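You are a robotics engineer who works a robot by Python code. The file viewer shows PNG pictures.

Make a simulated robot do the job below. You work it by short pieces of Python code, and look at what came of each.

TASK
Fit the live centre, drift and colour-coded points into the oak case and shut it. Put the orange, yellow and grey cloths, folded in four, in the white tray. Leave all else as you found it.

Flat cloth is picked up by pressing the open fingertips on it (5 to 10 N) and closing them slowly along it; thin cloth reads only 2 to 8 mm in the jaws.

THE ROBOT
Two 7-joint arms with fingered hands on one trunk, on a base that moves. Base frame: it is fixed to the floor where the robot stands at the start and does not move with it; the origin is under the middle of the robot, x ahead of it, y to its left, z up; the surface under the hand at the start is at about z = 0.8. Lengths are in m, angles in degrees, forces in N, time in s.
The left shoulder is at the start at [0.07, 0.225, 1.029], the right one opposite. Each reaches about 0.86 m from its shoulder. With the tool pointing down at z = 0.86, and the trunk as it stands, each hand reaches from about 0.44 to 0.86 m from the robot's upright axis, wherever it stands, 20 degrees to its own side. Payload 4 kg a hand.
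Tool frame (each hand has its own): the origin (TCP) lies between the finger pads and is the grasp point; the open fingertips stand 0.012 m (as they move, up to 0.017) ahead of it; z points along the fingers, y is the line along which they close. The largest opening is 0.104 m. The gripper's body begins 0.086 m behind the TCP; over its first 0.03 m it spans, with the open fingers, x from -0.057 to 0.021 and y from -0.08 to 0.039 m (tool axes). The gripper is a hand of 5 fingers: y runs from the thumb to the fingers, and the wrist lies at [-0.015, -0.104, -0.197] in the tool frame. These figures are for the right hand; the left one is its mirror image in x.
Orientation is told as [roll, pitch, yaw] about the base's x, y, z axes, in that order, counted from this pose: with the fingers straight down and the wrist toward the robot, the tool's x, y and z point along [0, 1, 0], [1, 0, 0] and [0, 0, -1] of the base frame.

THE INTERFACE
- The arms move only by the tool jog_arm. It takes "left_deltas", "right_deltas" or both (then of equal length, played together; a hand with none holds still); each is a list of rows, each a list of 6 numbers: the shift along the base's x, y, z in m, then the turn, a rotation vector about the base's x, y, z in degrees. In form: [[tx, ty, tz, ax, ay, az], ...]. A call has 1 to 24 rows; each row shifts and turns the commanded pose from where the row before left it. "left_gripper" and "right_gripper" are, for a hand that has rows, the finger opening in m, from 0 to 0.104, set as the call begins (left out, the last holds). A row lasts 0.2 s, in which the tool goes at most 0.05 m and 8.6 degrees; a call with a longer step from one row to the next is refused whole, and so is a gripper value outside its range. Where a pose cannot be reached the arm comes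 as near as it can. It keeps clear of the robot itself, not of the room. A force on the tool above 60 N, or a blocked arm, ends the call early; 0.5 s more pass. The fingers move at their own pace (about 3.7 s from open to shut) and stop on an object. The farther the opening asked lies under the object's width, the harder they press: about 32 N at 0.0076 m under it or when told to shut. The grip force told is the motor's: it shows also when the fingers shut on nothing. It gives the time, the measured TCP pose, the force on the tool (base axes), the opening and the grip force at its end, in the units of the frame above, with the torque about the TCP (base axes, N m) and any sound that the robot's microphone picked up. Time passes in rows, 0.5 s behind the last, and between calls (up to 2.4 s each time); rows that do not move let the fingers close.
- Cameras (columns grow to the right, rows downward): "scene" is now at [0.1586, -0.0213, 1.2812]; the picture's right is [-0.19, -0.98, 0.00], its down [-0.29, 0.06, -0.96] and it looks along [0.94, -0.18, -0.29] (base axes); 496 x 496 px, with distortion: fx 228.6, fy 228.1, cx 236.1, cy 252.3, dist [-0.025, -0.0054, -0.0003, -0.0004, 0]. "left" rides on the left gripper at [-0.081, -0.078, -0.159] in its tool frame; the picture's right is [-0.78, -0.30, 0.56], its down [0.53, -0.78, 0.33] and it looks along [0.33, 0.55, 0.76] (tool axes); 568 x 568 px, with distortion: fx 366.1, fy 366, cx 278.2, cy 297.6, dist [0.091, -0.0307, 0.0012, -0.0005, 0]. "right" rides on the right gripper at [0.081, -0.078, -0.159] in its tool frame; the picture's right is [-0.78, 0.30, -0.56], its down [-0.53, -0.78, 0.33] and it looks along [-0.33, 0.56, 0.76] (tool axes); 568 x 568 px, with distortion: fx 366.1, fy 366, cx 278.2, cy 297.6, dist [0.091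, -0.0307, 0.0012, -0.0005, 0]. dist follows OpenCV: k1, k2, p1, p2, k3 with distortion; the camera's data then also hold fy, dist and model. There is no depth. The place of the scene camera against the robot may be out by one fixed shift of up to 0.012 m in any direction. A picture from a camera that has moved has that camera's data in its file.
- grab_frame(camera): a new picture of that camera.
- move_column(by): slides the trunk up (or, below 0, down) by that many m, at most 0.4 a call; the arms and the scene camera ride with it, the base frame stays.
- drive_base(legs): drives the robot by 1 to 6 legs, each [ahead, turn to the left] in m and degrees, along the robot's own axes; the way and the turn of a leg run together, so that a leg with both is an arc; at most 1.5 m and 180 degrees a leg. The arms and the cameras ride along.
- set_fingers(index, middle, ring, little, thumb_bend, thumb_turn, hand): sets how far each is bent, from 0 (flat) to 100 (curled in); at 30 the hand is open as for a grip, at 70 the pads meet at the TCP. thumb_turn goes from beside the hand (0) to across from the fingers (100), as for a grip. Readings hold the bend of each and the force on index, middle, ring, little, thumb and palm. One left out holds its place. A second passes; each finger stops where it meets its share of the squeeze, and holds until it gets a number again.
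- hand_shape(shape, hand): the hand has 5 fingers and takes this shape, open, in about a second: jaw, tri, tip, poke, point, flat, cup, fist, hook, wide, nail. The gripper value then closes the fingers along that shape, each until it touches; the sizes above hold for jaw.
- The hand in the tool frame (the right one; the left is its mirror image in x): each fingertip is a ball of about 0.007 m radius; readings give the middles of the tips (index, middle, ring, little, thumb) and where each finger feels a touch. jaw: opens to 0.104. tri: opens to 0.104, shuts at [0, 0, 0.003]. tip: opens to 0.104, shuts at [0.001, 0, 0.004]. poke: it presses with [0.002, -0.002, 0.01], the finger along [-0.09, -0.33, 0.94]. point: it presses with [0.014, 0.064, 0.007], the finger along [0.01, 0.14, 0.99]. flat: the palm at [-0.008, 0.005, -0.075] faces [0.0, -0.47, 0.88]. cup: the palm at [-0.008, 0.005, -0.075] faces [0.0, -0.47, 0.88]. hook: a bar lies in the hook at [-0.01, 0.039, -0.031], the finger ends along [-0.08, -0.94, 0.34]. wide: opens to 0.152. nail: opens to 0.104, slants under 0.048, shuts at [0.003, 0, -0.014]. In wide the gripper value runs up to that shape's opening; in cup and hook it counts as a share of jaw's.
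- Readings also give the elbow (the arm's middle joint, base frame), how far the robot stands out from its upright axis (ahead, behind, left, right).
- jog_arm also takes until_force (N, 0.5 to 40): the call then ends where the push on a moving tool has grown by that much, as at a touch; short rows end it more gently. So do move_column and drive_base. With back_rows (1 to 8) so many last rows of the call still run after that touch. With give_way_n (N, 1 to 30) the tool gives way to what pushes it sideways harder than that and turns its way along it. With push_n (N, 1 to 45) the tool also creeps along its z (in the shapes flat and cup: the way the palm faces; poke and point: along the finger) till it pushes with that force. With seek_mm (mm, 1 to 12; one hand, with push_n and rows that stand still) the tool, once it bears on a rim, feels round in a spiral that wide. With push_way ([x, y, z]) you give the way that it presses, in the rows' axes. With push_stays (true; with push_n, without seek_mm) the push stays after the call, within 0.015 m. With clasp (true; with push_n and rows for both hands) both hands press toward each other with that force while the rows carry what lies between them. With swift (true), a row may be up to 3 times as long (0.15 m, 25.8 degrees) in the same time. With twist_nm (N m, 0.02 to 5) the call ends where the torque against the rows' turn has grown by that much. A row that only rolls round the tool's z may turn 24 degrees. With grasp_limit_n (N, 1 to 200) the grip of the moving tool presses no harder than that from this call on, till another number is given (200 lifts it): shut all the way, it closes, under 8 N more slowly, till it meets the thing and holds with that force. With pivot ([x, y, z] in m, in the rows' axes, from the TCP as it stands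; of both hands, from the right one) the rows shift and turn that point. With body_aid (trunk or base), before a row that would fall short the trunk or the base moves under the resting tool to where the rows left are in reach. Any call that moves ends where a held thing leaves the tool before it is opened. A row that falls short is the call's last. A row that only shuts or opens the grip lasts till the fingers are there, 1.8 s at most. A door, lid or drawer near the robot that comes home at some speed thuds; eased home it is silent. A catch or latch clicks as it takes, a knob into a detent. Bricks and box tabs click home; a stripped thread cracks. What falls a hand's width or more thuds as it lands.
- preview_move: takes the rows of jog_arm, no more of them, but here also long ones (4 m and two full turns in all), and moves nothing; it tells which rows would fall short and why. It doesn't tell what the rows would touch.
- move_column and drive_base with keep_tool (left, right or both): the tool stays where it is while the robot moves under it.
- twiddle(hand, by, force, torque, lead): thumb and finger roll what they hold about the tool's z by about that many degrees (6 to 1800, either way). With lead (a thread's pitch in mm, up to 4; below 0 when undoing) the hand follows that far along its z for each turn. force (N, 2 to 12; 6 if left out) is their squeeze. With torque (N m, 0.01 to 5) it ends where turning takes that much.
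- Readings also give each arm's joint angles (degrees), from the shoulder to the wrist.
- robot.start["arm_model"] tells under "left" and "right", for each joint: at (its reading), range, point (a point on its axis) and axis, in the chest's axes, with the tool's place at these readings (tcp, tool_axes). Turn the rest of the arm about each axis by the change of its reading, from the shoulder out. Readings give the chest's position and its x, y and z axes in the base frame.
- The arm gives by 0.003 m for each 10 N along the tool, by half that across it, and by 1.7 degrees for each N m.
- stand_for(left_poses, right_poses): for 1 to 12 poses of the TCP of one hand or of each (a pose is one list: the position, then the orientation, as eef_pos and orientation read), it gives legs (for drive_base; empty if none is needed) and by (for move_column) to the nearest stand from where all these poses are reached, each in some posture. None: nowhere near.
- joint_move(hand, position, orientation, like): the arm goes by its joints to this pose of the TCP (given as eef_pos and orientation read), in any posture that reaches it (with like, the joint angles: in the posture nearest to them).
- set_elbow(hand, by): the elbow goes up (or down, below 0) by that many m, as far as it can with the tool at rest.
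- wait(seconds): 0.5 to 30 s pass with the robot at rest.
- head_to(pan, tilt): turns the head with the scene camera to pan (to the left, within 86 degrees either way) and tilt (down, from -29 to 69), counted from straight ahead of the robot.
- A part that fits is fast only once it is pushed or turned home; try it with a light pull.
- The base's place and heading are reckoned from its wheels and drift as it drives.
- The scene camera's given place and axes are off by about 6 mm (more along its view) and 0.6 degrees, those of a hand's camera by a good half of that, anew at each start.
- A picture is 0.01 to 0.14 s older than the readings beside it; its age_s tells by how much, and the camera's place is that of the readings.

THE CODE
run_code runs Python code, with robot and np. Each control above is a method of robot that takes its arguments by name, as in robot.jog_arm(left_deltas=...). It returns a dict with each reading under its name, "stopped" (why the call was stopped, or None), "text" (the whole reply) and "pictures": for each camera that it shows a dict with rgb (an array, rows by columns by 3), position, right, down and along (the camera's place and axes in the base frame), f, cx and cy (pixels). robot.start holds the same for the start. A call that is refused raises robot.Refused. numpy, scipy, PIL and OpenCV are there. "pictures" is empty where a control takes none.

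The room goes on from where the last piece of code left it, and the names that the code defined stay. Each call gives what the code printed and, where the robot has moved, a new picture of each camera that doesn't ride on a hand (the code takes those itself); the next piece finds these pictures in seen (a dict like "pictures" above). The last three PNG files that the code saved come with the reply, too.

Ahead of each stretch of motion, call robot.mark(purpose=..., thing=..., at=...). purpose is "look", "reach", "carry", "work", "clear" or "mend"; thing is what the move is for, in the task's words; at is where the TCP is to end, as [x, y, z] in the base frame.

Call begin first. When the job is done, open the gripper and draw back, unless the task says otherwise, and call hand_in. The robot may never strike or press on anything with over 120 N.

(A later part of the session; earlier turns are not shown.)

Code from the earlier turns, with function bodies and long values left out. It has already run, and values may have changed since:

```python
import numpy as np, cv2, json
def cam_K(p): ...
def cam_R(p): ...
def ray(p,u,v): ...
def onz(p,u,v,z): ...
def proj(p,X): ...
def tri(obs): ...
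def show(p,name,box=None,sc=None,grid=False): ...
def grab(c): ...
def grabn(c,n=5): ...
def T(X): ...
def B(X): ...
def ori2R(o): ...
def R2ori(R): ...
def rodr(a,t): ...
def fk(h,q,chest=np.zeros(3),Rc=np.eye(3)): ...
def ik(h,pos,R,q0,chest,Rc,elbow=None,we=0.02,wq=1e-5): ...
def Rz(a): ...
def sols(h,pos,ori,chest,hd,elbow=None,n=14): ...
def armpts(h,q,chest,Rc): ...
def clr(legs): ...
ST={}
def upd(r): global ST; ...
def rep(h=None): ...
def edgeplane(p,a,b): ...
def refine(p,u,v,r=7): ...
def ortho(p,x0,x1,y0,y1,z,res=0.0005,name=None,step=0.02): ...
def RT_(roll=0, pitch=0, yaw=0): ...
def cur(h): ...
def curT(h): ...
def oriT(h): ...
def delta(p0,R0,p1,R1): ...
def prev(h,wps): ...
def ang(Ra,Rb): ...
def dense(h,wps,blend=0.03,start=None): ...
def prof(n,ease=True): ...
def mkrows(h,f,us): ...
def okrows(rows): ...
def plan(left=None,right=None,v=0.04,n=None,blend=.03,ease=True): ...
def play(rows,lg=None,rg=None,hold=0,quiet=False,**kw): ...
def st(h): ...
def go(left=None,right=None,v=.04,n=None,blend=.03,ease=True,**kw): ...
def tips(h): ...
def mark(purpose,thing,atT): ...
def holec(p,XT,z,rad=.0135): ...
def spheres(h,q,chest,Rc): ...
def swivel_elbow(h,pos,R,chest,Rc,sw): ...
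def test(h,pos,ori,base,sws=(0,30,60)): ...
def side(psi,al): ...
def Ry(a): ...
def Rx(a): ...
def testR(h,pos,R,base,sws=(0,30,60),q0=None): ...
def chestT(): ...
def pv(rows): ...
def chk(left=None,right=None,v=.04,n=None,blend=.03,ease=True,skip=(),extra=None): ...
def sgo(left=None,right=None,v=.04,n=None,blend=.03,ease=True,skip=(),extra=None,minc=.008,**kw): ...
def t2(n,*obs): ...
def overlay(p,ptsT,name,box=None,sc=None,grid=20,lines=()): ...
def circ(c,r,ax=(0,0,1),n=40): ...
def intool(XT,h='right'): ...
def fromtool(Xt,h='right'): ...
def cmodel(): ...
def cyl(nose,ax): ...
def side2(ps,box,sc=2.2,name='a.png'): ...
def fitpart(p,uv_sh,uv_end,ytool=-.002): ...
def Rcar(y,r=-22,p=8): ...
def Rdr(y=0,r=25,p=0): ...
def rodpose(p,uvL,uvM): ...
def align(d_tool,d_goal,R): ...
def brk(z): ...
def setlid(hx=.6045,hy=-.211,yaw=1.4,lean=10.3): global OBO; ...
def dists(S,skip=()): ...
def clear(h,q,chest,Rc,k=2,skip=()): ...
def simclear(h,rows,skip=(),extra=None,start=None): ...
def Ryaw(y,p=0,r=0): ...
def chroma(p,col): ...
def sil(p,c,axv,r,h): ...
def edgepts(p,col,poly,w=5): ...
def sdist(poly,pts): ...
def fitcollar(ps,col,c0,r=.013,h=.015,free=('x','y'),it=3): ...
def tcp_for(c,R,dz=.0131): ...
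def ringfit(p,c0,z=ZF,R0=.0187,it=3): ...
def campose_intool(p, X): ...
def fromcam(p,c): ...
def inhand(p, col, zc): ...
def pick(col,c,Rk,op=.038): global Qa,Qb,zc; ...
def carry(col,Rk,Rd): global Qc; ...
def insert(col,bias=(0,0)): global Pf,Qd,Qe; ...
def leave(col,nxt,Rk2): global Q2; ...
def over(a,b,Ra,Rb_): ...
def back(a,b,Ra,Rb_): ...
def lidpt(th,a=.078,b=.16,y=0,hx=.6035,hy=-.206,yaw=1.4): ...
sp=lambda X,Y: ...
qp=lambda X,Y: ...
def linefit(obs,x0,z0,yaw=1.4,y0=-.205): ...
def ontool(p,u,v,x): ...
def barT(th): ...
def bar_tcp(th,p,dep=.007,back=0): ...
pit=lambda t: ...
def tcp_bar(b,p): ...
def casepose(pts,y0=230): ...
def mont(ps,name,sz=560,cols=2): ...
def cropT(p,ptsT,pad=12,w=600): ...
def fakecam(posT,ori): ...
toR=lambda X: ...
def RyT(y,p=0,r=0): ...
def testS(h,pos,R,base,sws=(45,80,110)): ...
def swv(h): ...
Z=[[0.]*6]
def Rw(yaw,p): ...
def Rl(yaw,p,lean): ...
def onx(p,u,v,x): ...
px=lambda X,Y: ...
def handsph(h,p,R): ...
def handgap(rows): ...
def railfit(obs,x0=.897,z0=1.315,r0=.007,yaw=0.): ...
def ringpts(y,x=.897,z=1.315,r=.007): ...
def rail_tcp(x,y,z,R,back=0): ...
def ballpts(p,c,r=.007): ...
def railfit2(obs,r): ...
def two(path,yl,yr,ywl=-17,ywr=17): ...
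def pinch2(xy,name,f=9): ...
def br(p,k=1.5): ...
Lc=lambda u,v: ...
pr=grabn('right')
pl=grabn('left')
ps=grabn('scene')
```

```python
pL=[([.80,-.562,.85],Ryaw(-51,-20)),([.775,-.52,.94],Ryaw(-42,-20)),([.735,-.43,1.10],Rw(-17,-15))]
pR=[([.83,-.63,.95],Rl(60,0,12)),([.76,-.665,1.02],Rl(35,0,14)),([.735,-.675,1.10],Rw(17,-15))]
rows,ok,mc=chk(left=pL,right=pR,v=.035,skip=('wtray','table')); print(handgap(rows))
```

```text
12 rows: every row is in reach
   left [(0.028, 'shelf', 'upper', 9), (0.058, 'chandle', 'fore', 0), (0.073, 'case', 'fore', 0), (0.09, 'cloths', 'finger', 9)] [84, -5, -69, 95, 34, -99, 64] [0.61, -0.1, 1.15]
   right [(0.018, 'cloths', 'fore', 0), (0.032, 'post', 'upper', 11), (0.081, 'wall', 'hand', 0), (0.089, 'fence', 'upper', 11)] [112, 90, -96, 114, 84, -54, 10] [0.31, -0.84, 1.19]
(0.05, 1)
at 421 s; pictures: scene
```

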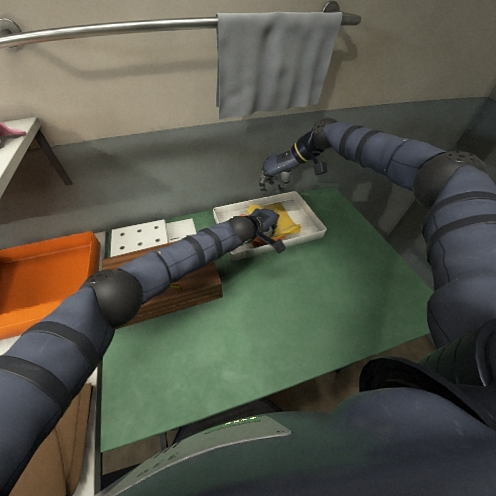

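```python
pL=[([.80,-.562,.85],Ryaw(-51,-20)),([.78,-.52,.92],Ryaw(-40,-19)),([.755,-.455,.985],Rw(-17,-15))]
pR=[([.84,-.62,.935],Rl(58,0,12)),([.795,-.655,.96],Rl(35,0,14)),([.78,-.67,.985],Rw(17,-15))]
rows,ok,mc=chk(left=pL,right=pR,v=.035,skip=('wtray','table')); print(handgap(rows))
c,Rc=chestT()
print(ST.keys())
```

```text
11 rows: every row is in reach
   left [(0.057, 'chandle', 'fore', 0), (0.063, 'shelf', 'upper', 10), (0.072, 'case', 'fore', 0), (0.117, 'cloths', 'hand', 10)] [72, -7, -77, 88, 21, -88, 66] [0.59, -0.11, 1.08]
   right [(0.02, 'cloths', 'fore', 0), (0.048, 'post', 'upper', 10), (0.08, 'wall', 'hand', 0), (0.106, 'fence', 'upper', 10)] [102, 83, -109, 108, 71, -34, 17] [0.35, -0.83, 1.19]
(0.05, 1)
dict_keys(['stopped', 'text', 'time', 'left_eef_pos', 'left_orientation', 'left_force', 'left_ft_torque', 'left_opening', 'left_finger_force', 'left_shape', 'left_bend', 'left_finger forces', 'left_fingertips', 'left_joint angles', 'left_elbow', 'right_eef_pos', 'right_orientation', 'right_force', 'right_ft_torque', 'right_opening', 'right_finger_force', 'right_shape', 'right_bend', 'right_finger forces', 'right_fingertips', 'right_joint angles', 'right_elbow', 'trunk travel left (down, up)', 'robot x, y, heading', 'stands out', 'chest position', 'chest axes', 'head pan, tilt', "right joints allow a turn about the tool's z of", 'right_touch', 'left_mean force', 'right_mean force', 'stopped in row 5 (right hand)', 'right hand out of reach, approached as far as the arm can', 'stopped in row 8 (right hand)', 'stopped in row 7 (right hand)', 'stopped in row 6 (right hand)', 'stopped in row 4 (right hand)', 'heard', 'stops so far', 'stopped in leg 2', "left joints allow a turn about the tool's z of", 'left_touch', 'left_still pressing with'])
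at 423 s; pictures: scene
```

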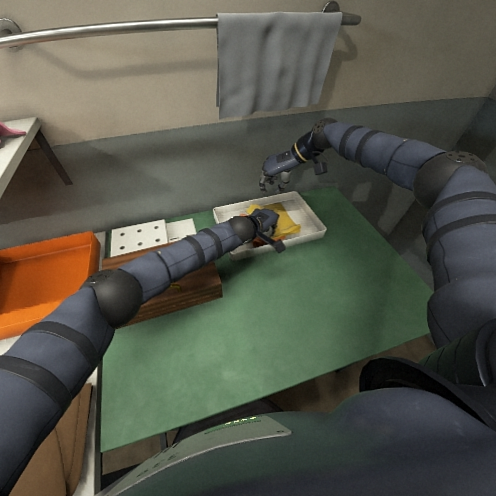

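```python
mark('clear','yellow cloth',[.78,-.67,.985])
r=sgo(left=pL,right=pR,v=.035,skip=('wtray','table'),lg=.042,rg=.042)
print(swv('left'),swv('right'))
pr=grabn('right');pl=grabn('left');ps=grabn('scene')
show(pr,'a.png'); show(pl,'b.png'); ortho(ps,.70,1.0,-.76,-.38,.82,res=.0005,name='c.png')
```

```text
11 rows: every row is in reach
   left [(0.057, 'chandle', 'fore', 0), (0.063, 'shelf', 'upper', 10), (0.072, 'case', 'fore', 0), (0.117, 'cloths', 'hand', 10)] [72, -7, -77, 88, 21, -88, 66] [0.59, -0.11, 1.08]
   right [(0.02, 'cloths', 'fore', 0), (0.048, 'post', 'upper', 10), (0.08, 'wall', 'hand', 0), (0.106, 'fence', 'upper', 10)] [102, 83, -109, 108, 71, -34, 17] [0.35, -0.83, 1.19]
L T [ 0.7542 -0.455   0.982 ] ori [  4.3 -13.8 -17.9] F [-0.8 -0.7  0.4] op 0.0418 gf 0.0 ff [0.0, 0.0, 0.1, 0.1, 0.0, 0.0] el [ 0.604 -0.099  1.132] q [81, -5, -87, 89, 31, -84, 74]
R T [ 0.7811 -0.671   0.9849] ori [ -4.6 -14.5  17.5] F [-1.5  2.3 -0.9] op 0.0414 gf 0.1 ff [0.0, 0.0, 0.0, 0.0, 0.0, 0.1] el [ 0.352 -0.83   1.189] q [106, 83, -112, 108, 71, -33, 18]
t 426.7 stopped None ["left joints allow a turn about the tool's z of: [130.0, -40.0]", "right joints allow a turn about the tool's z of: [150.0, 0.0]", 'stops so far: 1']
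(82, [(0.034, 'shelf', 'upper'), (0.119, 'cloths', 'hand')]) (96, [(0.048, 'post', 'upper'), (0.096, 'cloths', 'hand')])
at 427 s; pictures: scene, a.png, b.png, c.png
```

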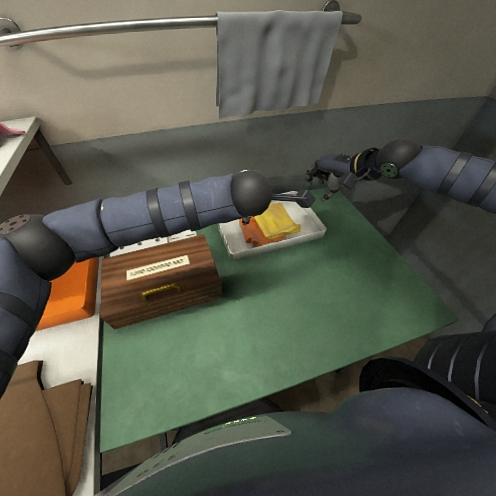

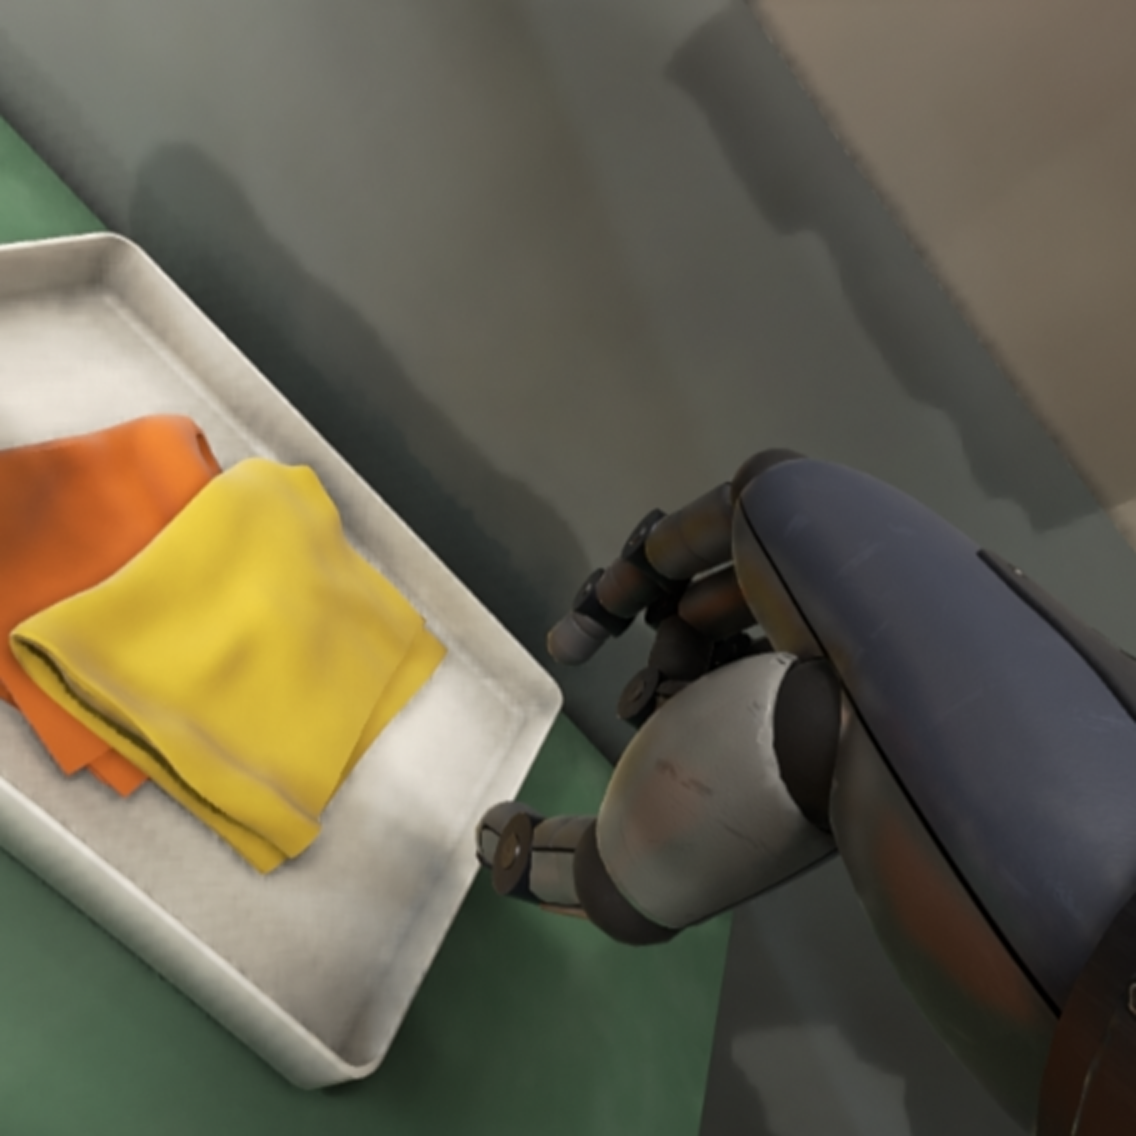

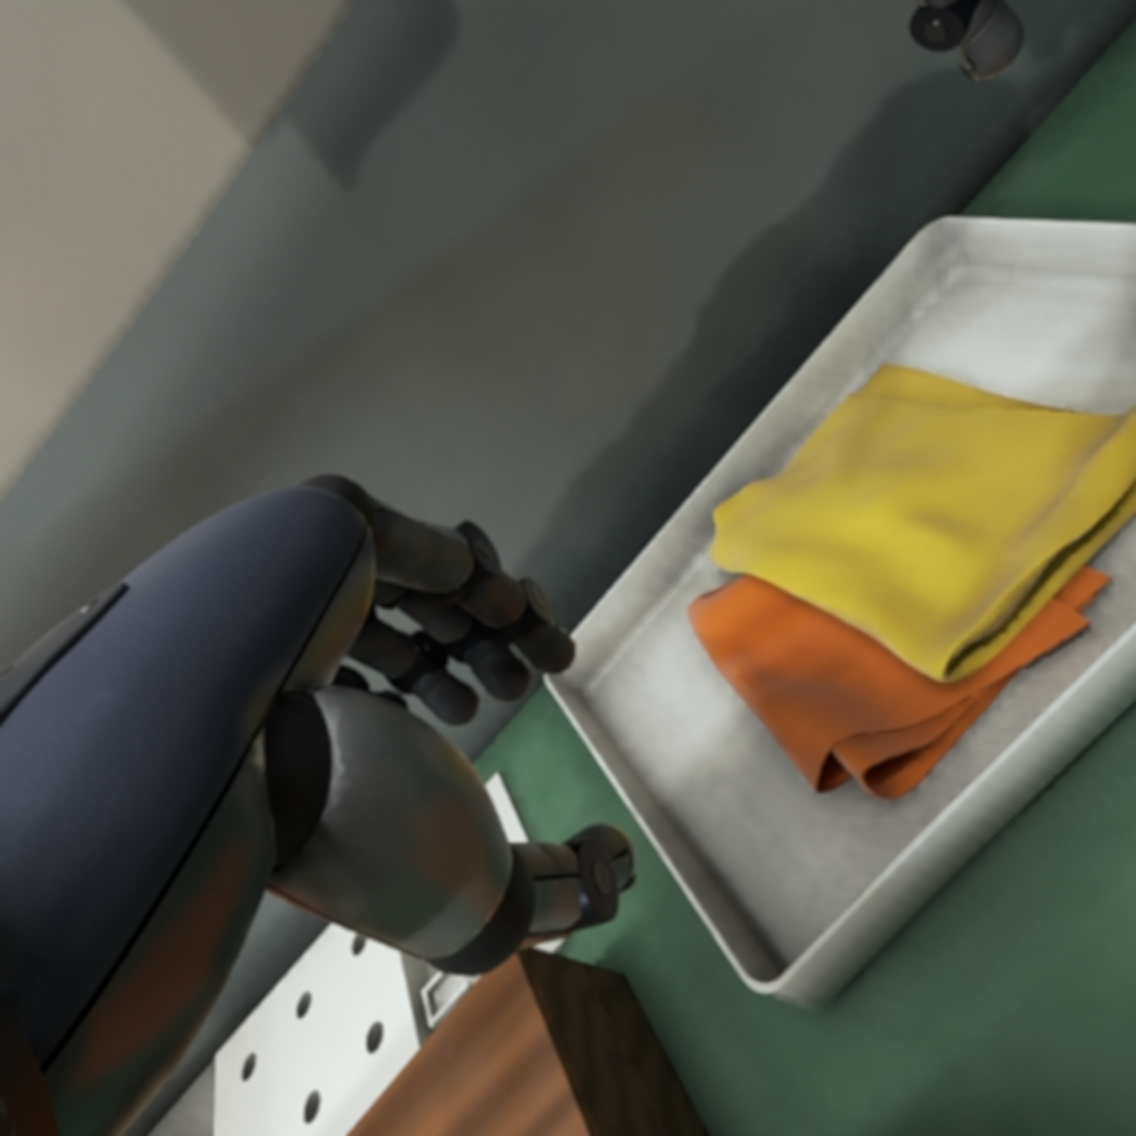

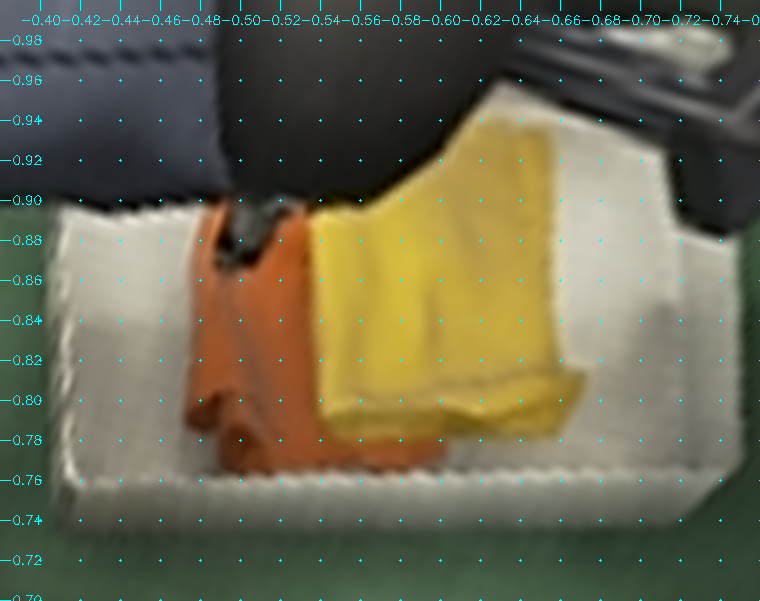

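```python
mark('reach','grey cloth',[.878,-.66,1.385])
r=robot.hand_shape(shape='jaw',hand='right'); upd(r)
r=robot.move_column(by=.225); upd(r); print(r['stopped'])
rep(); print(swv('left'),swv('right'))
pr=grabn('right');pl=grabn('left');ps=grabn('scene')
show(pr,'a.png'); show(pl,'b.png')
```

```text
None
left pos [0.8076, -0.3523, 1.2061] ori [4.3, -13.7, -10.4] F [-1.2, 0.5, 0.6] open 0.0418 gf 0.1 q [81.2, -5.0, -86.9, 88.6, 31.2, -83.4, 74.5] el [0.612, -0.019, 1.357]
right pos [0.8621, -0.5629, 1.2086] ori [-4.6, -14.4, 25.1] F [-1.3, 0.7, -0.9] open 0.0976 gf 0.0 q [110.0, 82.9, -117.4, 108.1, 71.2, -32.6, 18.3] el [0.457, -0.777, 1.418]
t 430.8 stopped None base [0.2479, -0.2515, 8.2] chest [0.2495, -0.2521, 1.4062] out [0.63, 0.27, 0.31, 0.62]
(82, [(0.094, 'cloths', 'hand'), (0.11, 'rail', 'hand')]) (96, [(0.049, 'post', 'upper'), (0.068, 'cloths', 'hand')])
at 431 s; pictures: scene, a.png, b.png
```

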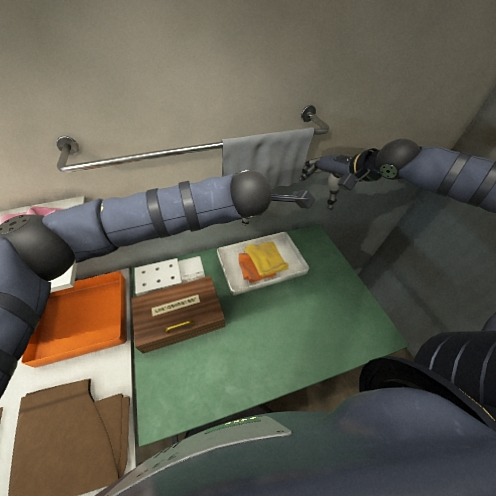

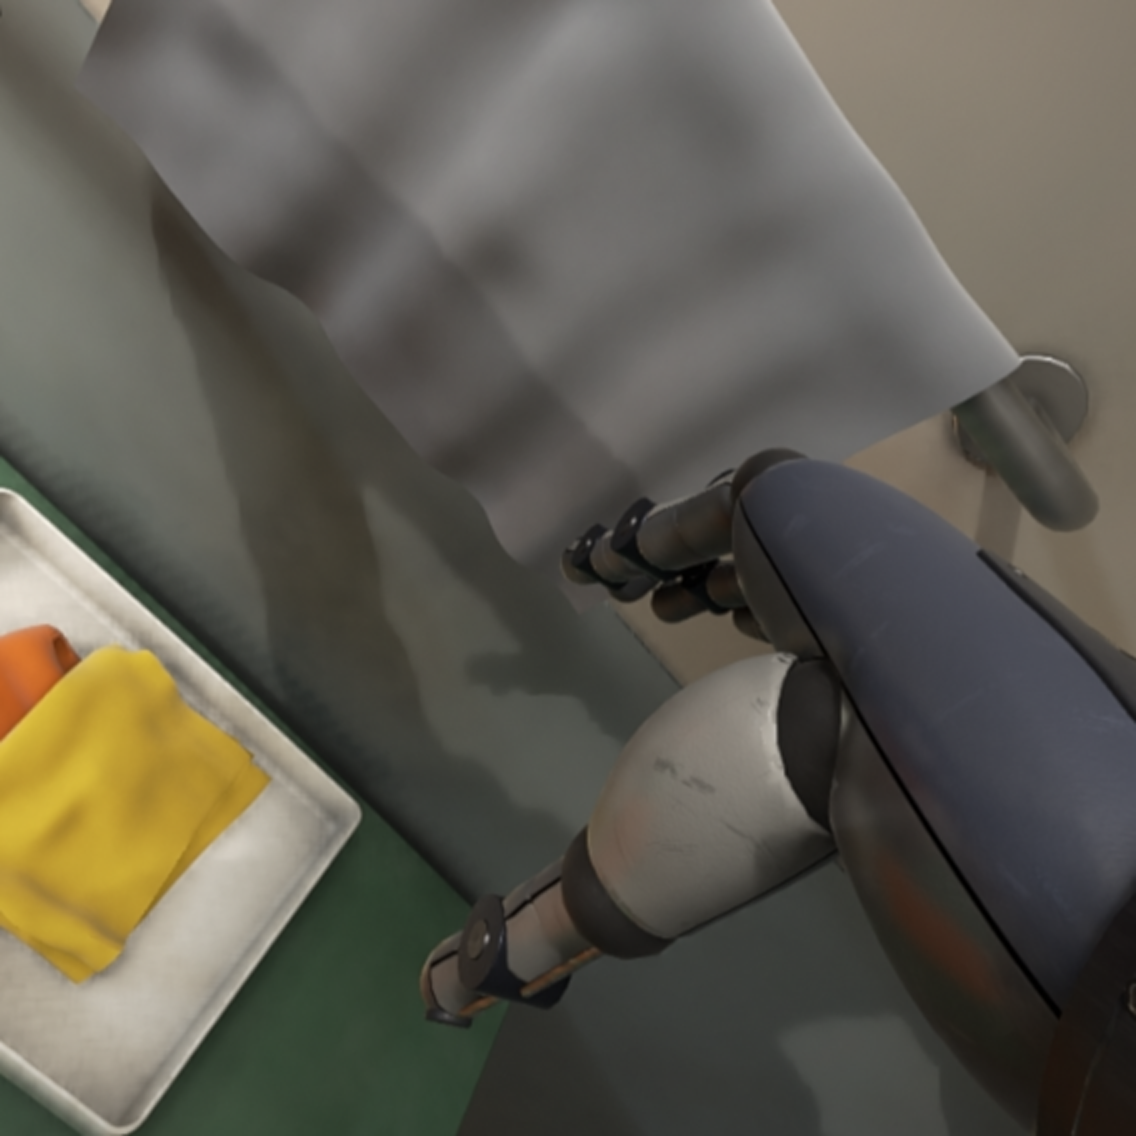

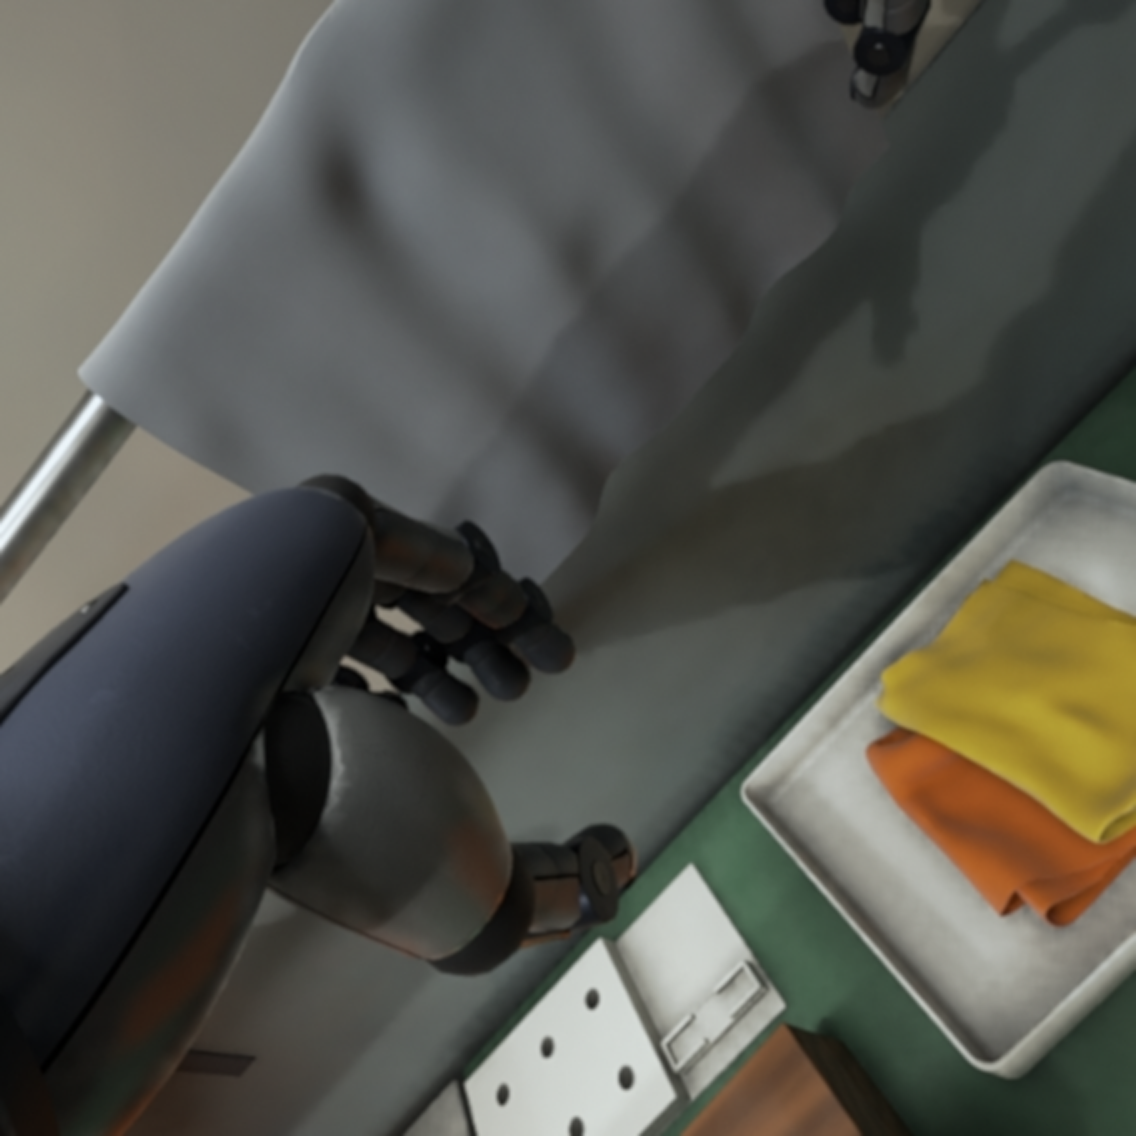

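```python
print('R top',onx(pr,510,179,.886),'R front',onx(pr,476,204,.880))
print('L top',onx(pl,*Lc(40,186.5),.886),'L front',onx(pl,*Lc(67,214),.880))
print('bottom L (right cam)',onx(pr,39,39,.875),'bottom R',onx(pr,259,281,.875), 'back R', onx(pr,290,307,.905))
print('scene',onx(ps,223,140,.886),onx(ps,313.5,128.5,.886))
for p in (-15,-20,-25):
    RL=Rw(-17,p);RR=Rw(17,p)
    tl=rail_tcp(.888,-.468,1.318,RL,-.003);tr=rail_tcp(.889,-.66,1.318,RR,-.003)
    print(p,tl,tr)
    pL=[([.775,-.46,1.33],RL),([.82,-.465,1.385],RL),([tl[0]-.012,tl[1],1.385],RL),(tl,RL)]
    pR=[([.785,-.667,1.33],RR),([.82,-.663,1.385],RR),([tr[0]-.012,tr[1],1.385],RR),(tr,RR)]
    rows,ok,mc=chk(left=pL,right=pR,v=.04,skip=('rail','cloths')); print(handgap(rows))
```

```text
R top [ 0.886  -0.6834  1.333 ] R front [ 0.88   -0.6835  1.3143]
Traceback (most recent call last):
  File "code197", line 2, in <module>
    print('L top',onx(pl,*Lc(40,186.5),.886),'L front',onx(pl,*Lc(67,214),.880))
                  ~~~^^^^^^^^^^^^^^^^^^^^^^^
TypeError: onx() takes 4 positional arguments but 5 were given
at 431 s; pictures: none, as the robot has not moved
```

```python
print(Lc(40,186.5)[-2:])
print('L top',onx(pl,44.8,180,.886),'L front',onx(pl,71.8,207.5,.880))
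print('bottom L (right cam)',onx(pr,39,39,.875),'bottom R',onx(pr,259,281,.875), 'back R', onx(pr,290,307,.905))
print('scene',onx(ps,223,140,.886),onx(ps,313.5,128.5,.886))
for p in (-15,-20,-25):
    RL=Rw(-17,p);RR=Rw(17,p)
    tl=rail_tcp(.888,-.468,1.318,RL,-.003);tr=rail_tcp(.889,-.655,1.318,RR,-.003)
    print(p,tl,tr)
    pL=[([.775,-.46,1.33],RL),([.82,-.465,1.385],RL),([tl[0]-.012,tl[1],1.385],RL),(tl,RL)]
    pR=[([.785,-.667,1.33],RR),([.82,-.663,1.385],RR),([tr[0]-.012,tr[1],1.385],RR),(tr,RR)]
    rows,ok,mc=chk(left=pL,right=pR,v=.04,skip=('rail','cloths')); print(handgap(rows))
```

```text
(44.8, 180.0)
L top [ 0.886  -0.4345  1.329 ] L front [ 0.88   -0.4302  1.3105]
bottom L (right cam) [ 0.875  -0.4269  1.1657] bottom R [ 0.875  -0.6415  1.1684] back R [ 0.905  -0.68    1.1531]
scene [ 0.886  -0.437   1.3304] [ 0.886  -0.684   1.3277]
-15 [ 0.8879 -0.468   1.3185] [ 0.8889 -0.655   1.3185]
10 rows: every row is in reach
   left [(0.07, 'wall', 'finger', 9), (0.151, 'shelf', 'upper', 0), (0.225, 'rbrL', 'upper', 0), (0.253, 'rbrR', 'finger', 9)] [92, -16, -76, 50, 42, -69, 49] [0.59, -0.16, 1.42]
   right [(0.042, 'wall', 'finger', 9), (0.049, 'post', 'upper', 1), (0.06, 'rbrR', 'finger', 2), (0.106, 'fence', 'upper', 0)] [113, 63, -109, 84, 91, -42, 5] [0.45, -0.79, 1.46]
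(0.024, 9)
-20 [ 0.8878 -0.468   1.3185] [ 0.8888 -0.655   1.3185]
10 rows: every row is in reach
   left [(0.072, 'wall', 'finger', 9), (0.15, 'shelf', 'upper', 0), (0.225, 'rbrL', 'upper', 0), (0.253, 'rbrR', 'finger', 9)] [92, -14, -79, 56, 37, -69, 54] [0.6, -0.15, 1.42]
   right [(0.044, 'wall', 'finger', 9), (0.046, 'post', 'upper', 2), (0.06, 'rbrR', 'finger', 1), (0.103, 'fence', 'upper', 2)] [113, 66, -109, 88, 85, -36, 9] [0.44, -0.8, 1.46]
(0.024, 9)
-25 [ 0.8878 -0.468   1.3185] [ 0.8888 -0.655   1.3185]
10 rows: every row is in reach
   left [(0.074, 'wall', 'finger', 9), (0.15, 'shelf', 'upper', 0), (0.225, 'rbrL', 'upper', 0), (0.253, 'rbrR', 'finger', 9)] [91, -12, -81, 60, 32, -68, 59] [0.6, -0.14, 1.42]
   right [(0.042, 'post', 'upper', 2), (0.046, 'wall', 'finger', 9), (0.061, 'rbrR', 'finger', 1), (0.099, 'fence', 'upper', 2)] [112, 68, -110, 92, 78, -31, 15] [0.43, -0.8, 1.45]
(0.024, 9)
at 434 s; pictures: scene
```

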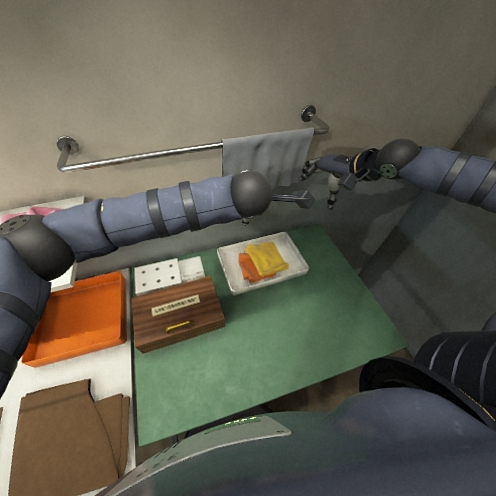

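```python
RL=Rw(-17,-15);RR=Rw(17,-15)
tl=rail_tcp(.888,-.464,1.318,RL,-.003);tr=rail_tcp(.889,-.655,1.318,RR,-.003)
pL=[([.775,-.457,1.33],RL),([.82,-.461,1.385],RL),([.876,tl[1],1.383],RL)]
pR=[([.785,-.667,1.33],RR),([.82,-.661,1.385],RR),([.877,tr[1],1.383],RR)]
mark('reach','grey cloth',list(tr))
r=sgo(left=pL,right=pR,v=.035,lg=.042,rg=.042)
print(tips('left'),tips('right'))
pr=grabn('right');pl=grabn('left');ps=grabn('scene')
rail=[[.889,y,1.318] for y in np.arange(-.40,-.76,-.02)]
overlay(pr,rail,'a.png'); overlay(pl,rail,'b.png')
```

```text
9 rows: every row is in reach
   left [(0.05, 'rail', 'finger', 8), (0.056, 'cloths', 'finger', 3), (0.082, 'wall', 'finger', 8), (0.15, 'shelf', 'upper', 0)] [99, -16, -72, 50, 46, -74, 46] [0.59, -0.16, 1.46]
   right [(0.017, 'cloths', 'finger', 2), (0.029, 'rail', 'finger', 3), (0.049, 'post', 'upper', 1), (0.054, 'wall', 'finger', 8)] [119, 63, -106, 83, 94, -50, 4] [0.44, -0.79, 1.48]
L T [ 0.8752 -0.4646  1.3839] ori [  4.9 -14.6 -17.7] F [-1.3  0.8  0.1] op 0.0418 gf 0.0 ff [0.0, 0.1, 0.0, 0.0, 0.1, 0.0] el [ 0.585 -0.153  1.487] q [104, -15, -84, 50, 57, -69, 50]
R T [ 0.8766 -0.6549  1.3837] ori [ -4.1 -14.6  17.5] F [-1.7  1.2 -0.6] op 0.0418 gf 0.0 ff [0.1, 0.0, 0.1, 0.0, 0.1, 0.0] el [ 0.443 -0.789  1.478] q [117, 63, -103, 83, 93, -51, 4]
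t 437.1 stopped None ["left joints allow a turn about the tool's z of: [60.0, -10.0]", "right joints allow a turn about the tool's z of: [150.0, -70.0]", 'stops so far: 1']
[[ 0.9007 -0.4783  1.3867]
 [ 0.9058 -0.4621  1.388 ]
 [ 0.9103 -0.4462  1.3937]
 [ 0.9125 -0.4333  1.4067]
 [ 0.8487 -0.4561  1.3732]] [[ 0.9018 -0.641   1.3856]
 [ 0.906  -0.6569  1.3877]
 [ 0.9108 -0.6725  1.3931]
 [ 0.9135 -0.6874  1.4054]
 [ 0.8502 -0.6634  1.3736]]
at 437 s; pictures: scene, a.png, b.png
```

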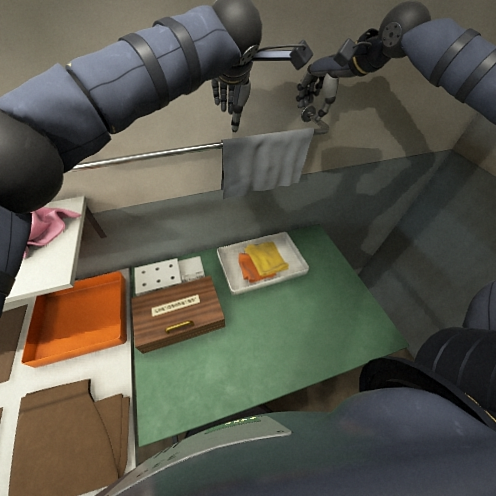

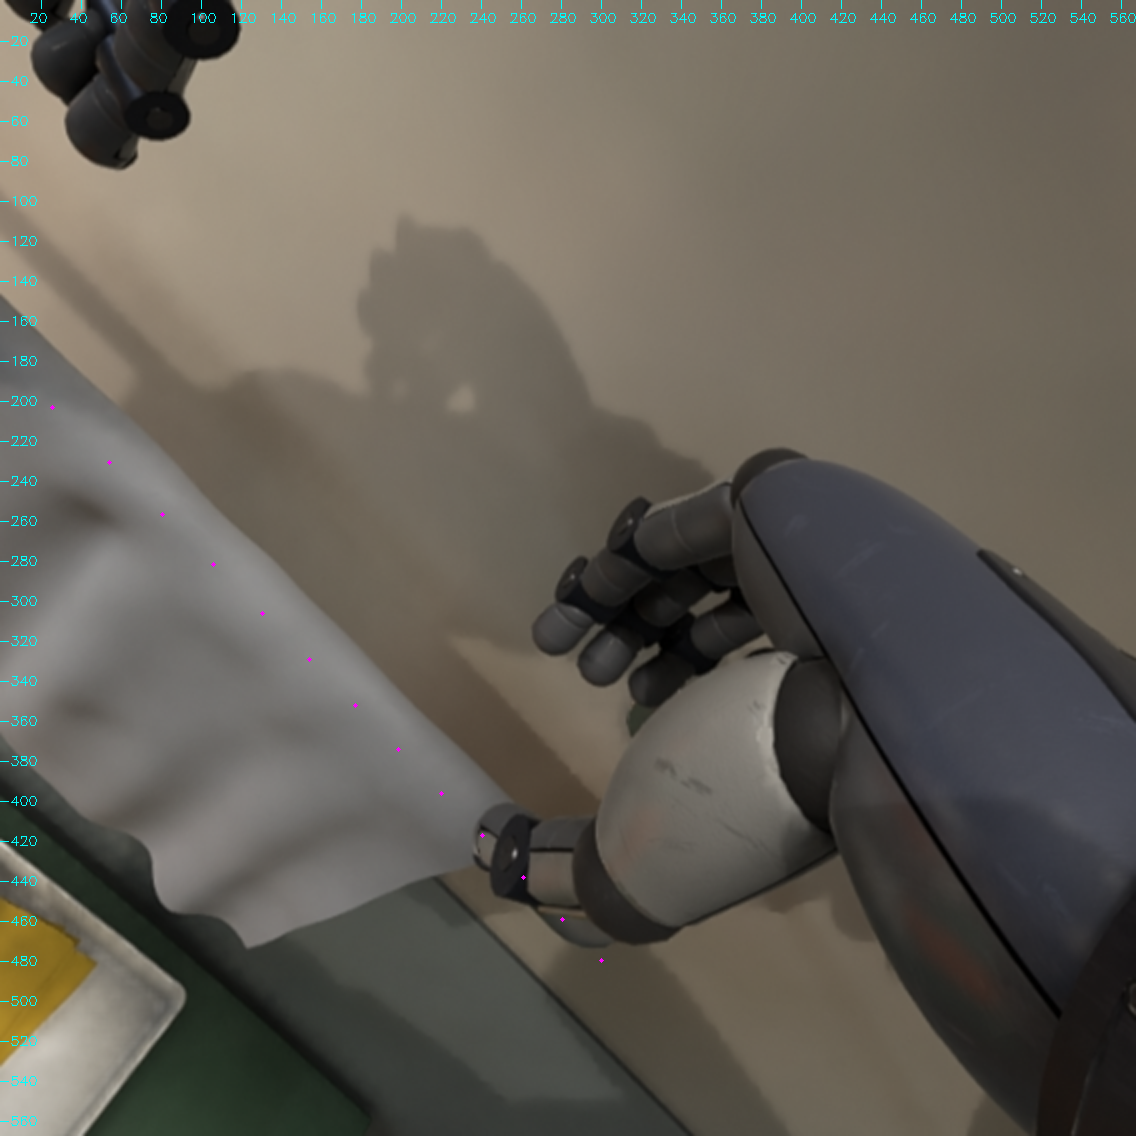

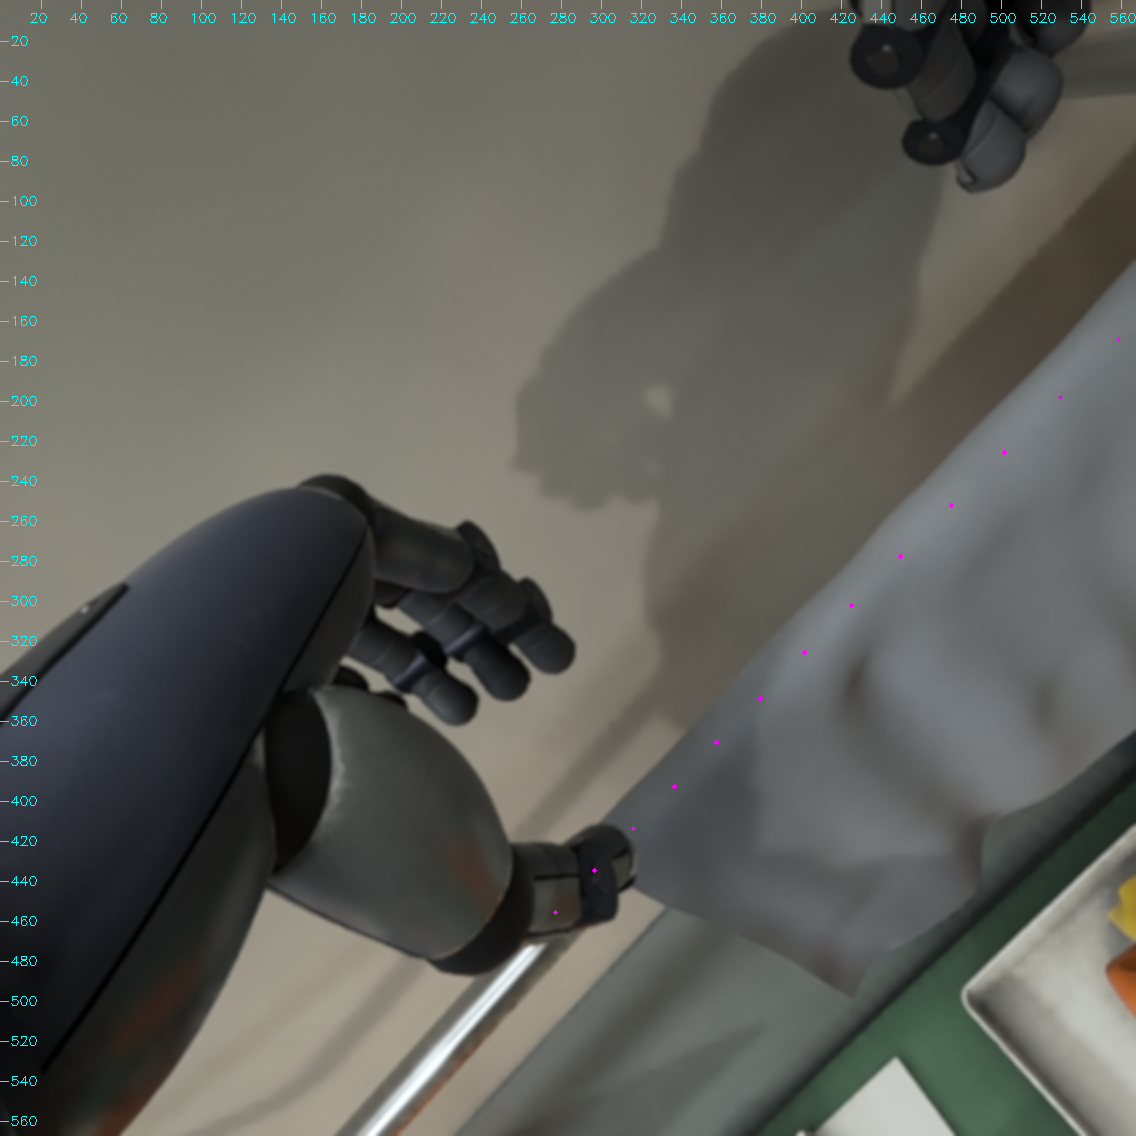

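```python
r=sgo(left=[(tl,RL)],right=[(tr,RR)],v=.018,skip=('rail','cloths'))
pr=grabn('right');pl=grabn('left')
side2([pl,pr],(160,200,420,500),sc=2.2,name='a.png')
mark('work','grey cloth',list(tr))
r=play({'left':Z*6,'right':Z*6},lg=0,rg=0,grasp_limit_n=10)
print(tips('left'),tips('right'))
pr=grabn('right');pl=grabn('left')
side2([pl,pr],(160,200,420,500),sc=2.2,name='b.png')
```

```text
5 rows: every row is in reach
   left [(0.07, 'wall', 'finger', 4), (0.247, 'shelf', 'upper', 4), (0.257, 'rbrR', 'finger', 4), (0.267, 'rbrL', 'upper', 4)] [98, -14, -87, 51, 53, -65, 54] [0.59, -0.15, 1.45]
   right [(0.051, 'rbrR', 'finger', 4), (0.069, 'wall', 'finger', 4), (0.082, 'post', 'upper', 0), (0.141, 'fence', 'upper', 0)] [111, 63, -106, 84, 90, -43, 5] [0.45, -0.79, 1.46]
L T [ 0.888  -0.4633  1.3176] ori [  4.4 -14.1 -17.4] F [-0.  -0.1  0.7] op 0.0418 gf 0.1 ff [0.0, 0.0, 0.1, 0.0, 0.0, 0.0] el [ 0.594 -0.149  1.454] q [99, -14, -88, 51, 54, -65, 54]
R T [ 0.8891 -0.6553  1.3185] ori [ -4.6 -14.3  17.6] F [-0.6  0.1  0.2] op 0.0418 gf 0.1 ff [0.1, 0.1, 0.0, 0.0, 0.0, 0.1] el [ 0.449 -0.789  1.461] q [111, 63, -106, 84, 90, -43, 6]
t 438.5 stopped None ["left joints allow a turn about the tool's z of: [60.0, -20.0]", "right joints allow a turn about the tool's z of: [160.0, -80.0]", 'stops so far: 1']
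L T [ 0.8898 -0.4628  1.3168] ori [  4.3 -14.1 -17.3] F [-0.1  2.4  0.9] op 0.0068 gf 10.2 ff [0.4, 0.0, 0.0, 0.0, 0.3, 0.0] el [ 0.594 -0.149  1.454] q [99, -14, -88, 51, 54, -65, 54]
R T [ 0.8915 -0.6555  1.3176] ori [ -4.6 -14.3  17.6] F [ 3.5 -0.1 -1.7] op 0.0054 gf 9.6 ff [0.9, 0.1, 0.1, 0.1, 0.2, 0.0] el [ 0.45  -0.789  1.461] q [111, 63, -106, 84, 90, -43, 5]
t 441.4 stopped None ["left joints allow a turn about the tool's z of: [60.0, -20.0]", "right joints allow a turn about the tool's z of: [160.0, -80.0]", 'stops so far: 1']
[[ 0.9027 -0.4724  1.3159]
 [ 0.9034 -0.4542  1.3146]
 [ 0.9033 -0.4374  1.3194]
 [ 0.9046 -0.4237  1.3333]
 [ 0.8771 -0.4598  1.3088]] [[ 0.9048 -0.6456  1.3163]
 [ 0.9067 -0.6628  1.3161]
 [ 0.9069 -0.6805  1.3203]
 [ 0.9048 -0.6945  1.3331]
 [ 0.8786 -0.6581  1.3101]]
at 442 s; pictures: scene, a.png, b.png
```

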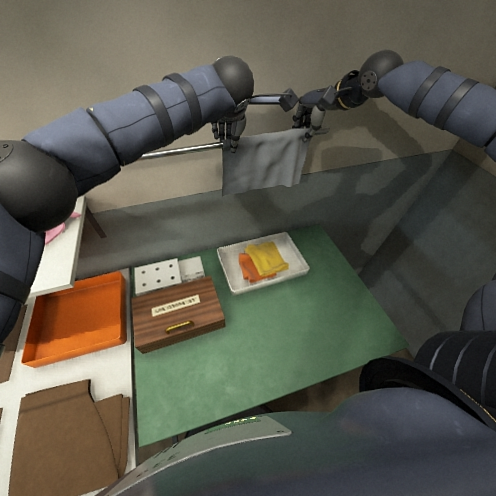

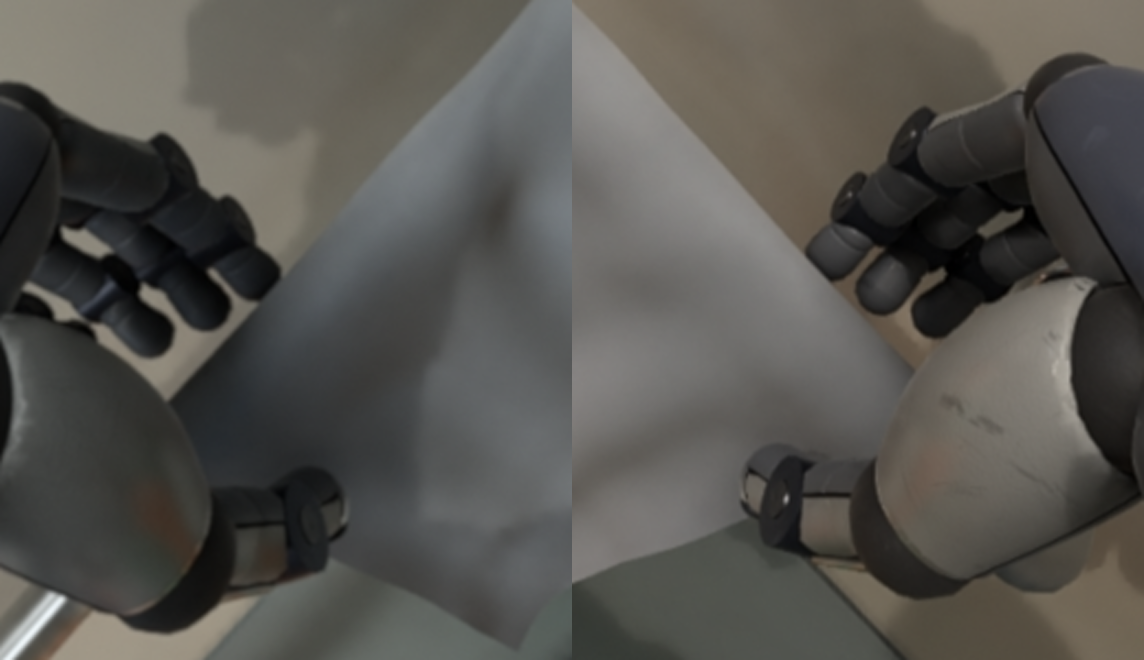

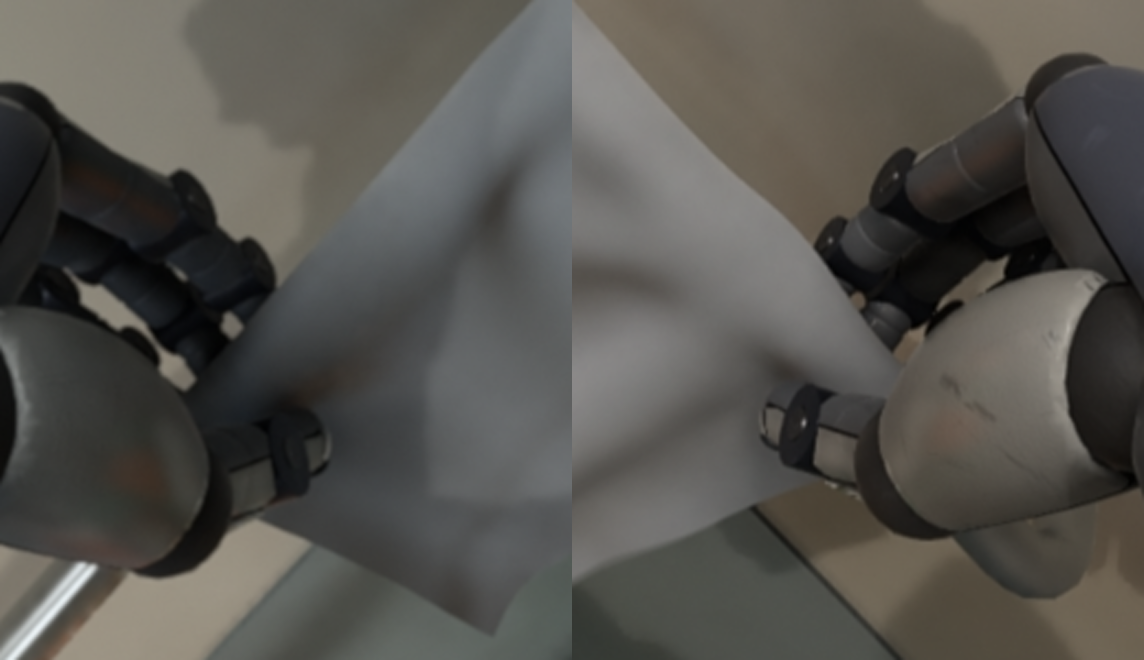

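```python
dl=(-.025*RL[:,2]-.004*RL[:,1])/13; dr=(-.025*RR[:,2]-.004*RR[:,1])/13
print(dl*13,dr*13)
r=play({'left':[list(dl)+[0,0,0]]*13,'right':[list(dr)+[0,0,0]]*13})
print(tips('left'),tips('right'))
pr=grabn('right');pl=grabn('left');ps=grabn('scene')
side2([pl,pr],(100,140,480,560),sc=1.6,name='a.png'); show(ps,'b.png',box=(190,70,350,230))
```

```text
[-0.0102 -0.0002  0.0232] [-0.0099 -0.0025  0.0232]
L T [ 0.877  -0.4623  1.3418] ori [  4.4 -14.3 -17.4] F [-1.2 -0.1  0.4] op 0.0058 gf 10.8 ff [0.1, 0.0, 0.0, 0.0, 0.0, 0.0] el [ 0.593 -0.144  1.466] q [101, -13, -86, 54, 55, -67, 54]
R T [ 0.878  -0.6564  1.3422] ori [ -4.6 -14.3  17.6] F [-1.  -0.3 -0.6] op 0.0036 gf 4.2 ff [0.0, 0.0, 0.1, 0.1, 0.0, 0.0] el [ 0.441 -0.792  1.465] q [114, 65, -105, 85, 91, -46, 6]
t 447.0 stopped None ["left joints allow a turn about the tool's z of: [60.0, -20.0]", "right joints allow a turn about the tool's z of: [160.0, -80.0]", 'stops so far: 1']
[[ 0.8844 -0.4709  1.34  ]
 [ 0.8866 -0.4541  1.3408]
 [ 0.8887 -0.4379  1.3438]
 [ 0.8917 -0.4232  1.3583]
 [ 0.8712 -0.4627  1.3388]] [[ 0.8849 -0.6485  1.3406]
 [ 0.8893 -0.6653  1.3417]
 [ 0.8893 -0.6808  1.345 ]
 [ 0.8914 -0.6955  1.3577]
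 [ 0.8726 -0.6579  1.3386]]
at 448 s; pictures: scene, a.png, b.png
```

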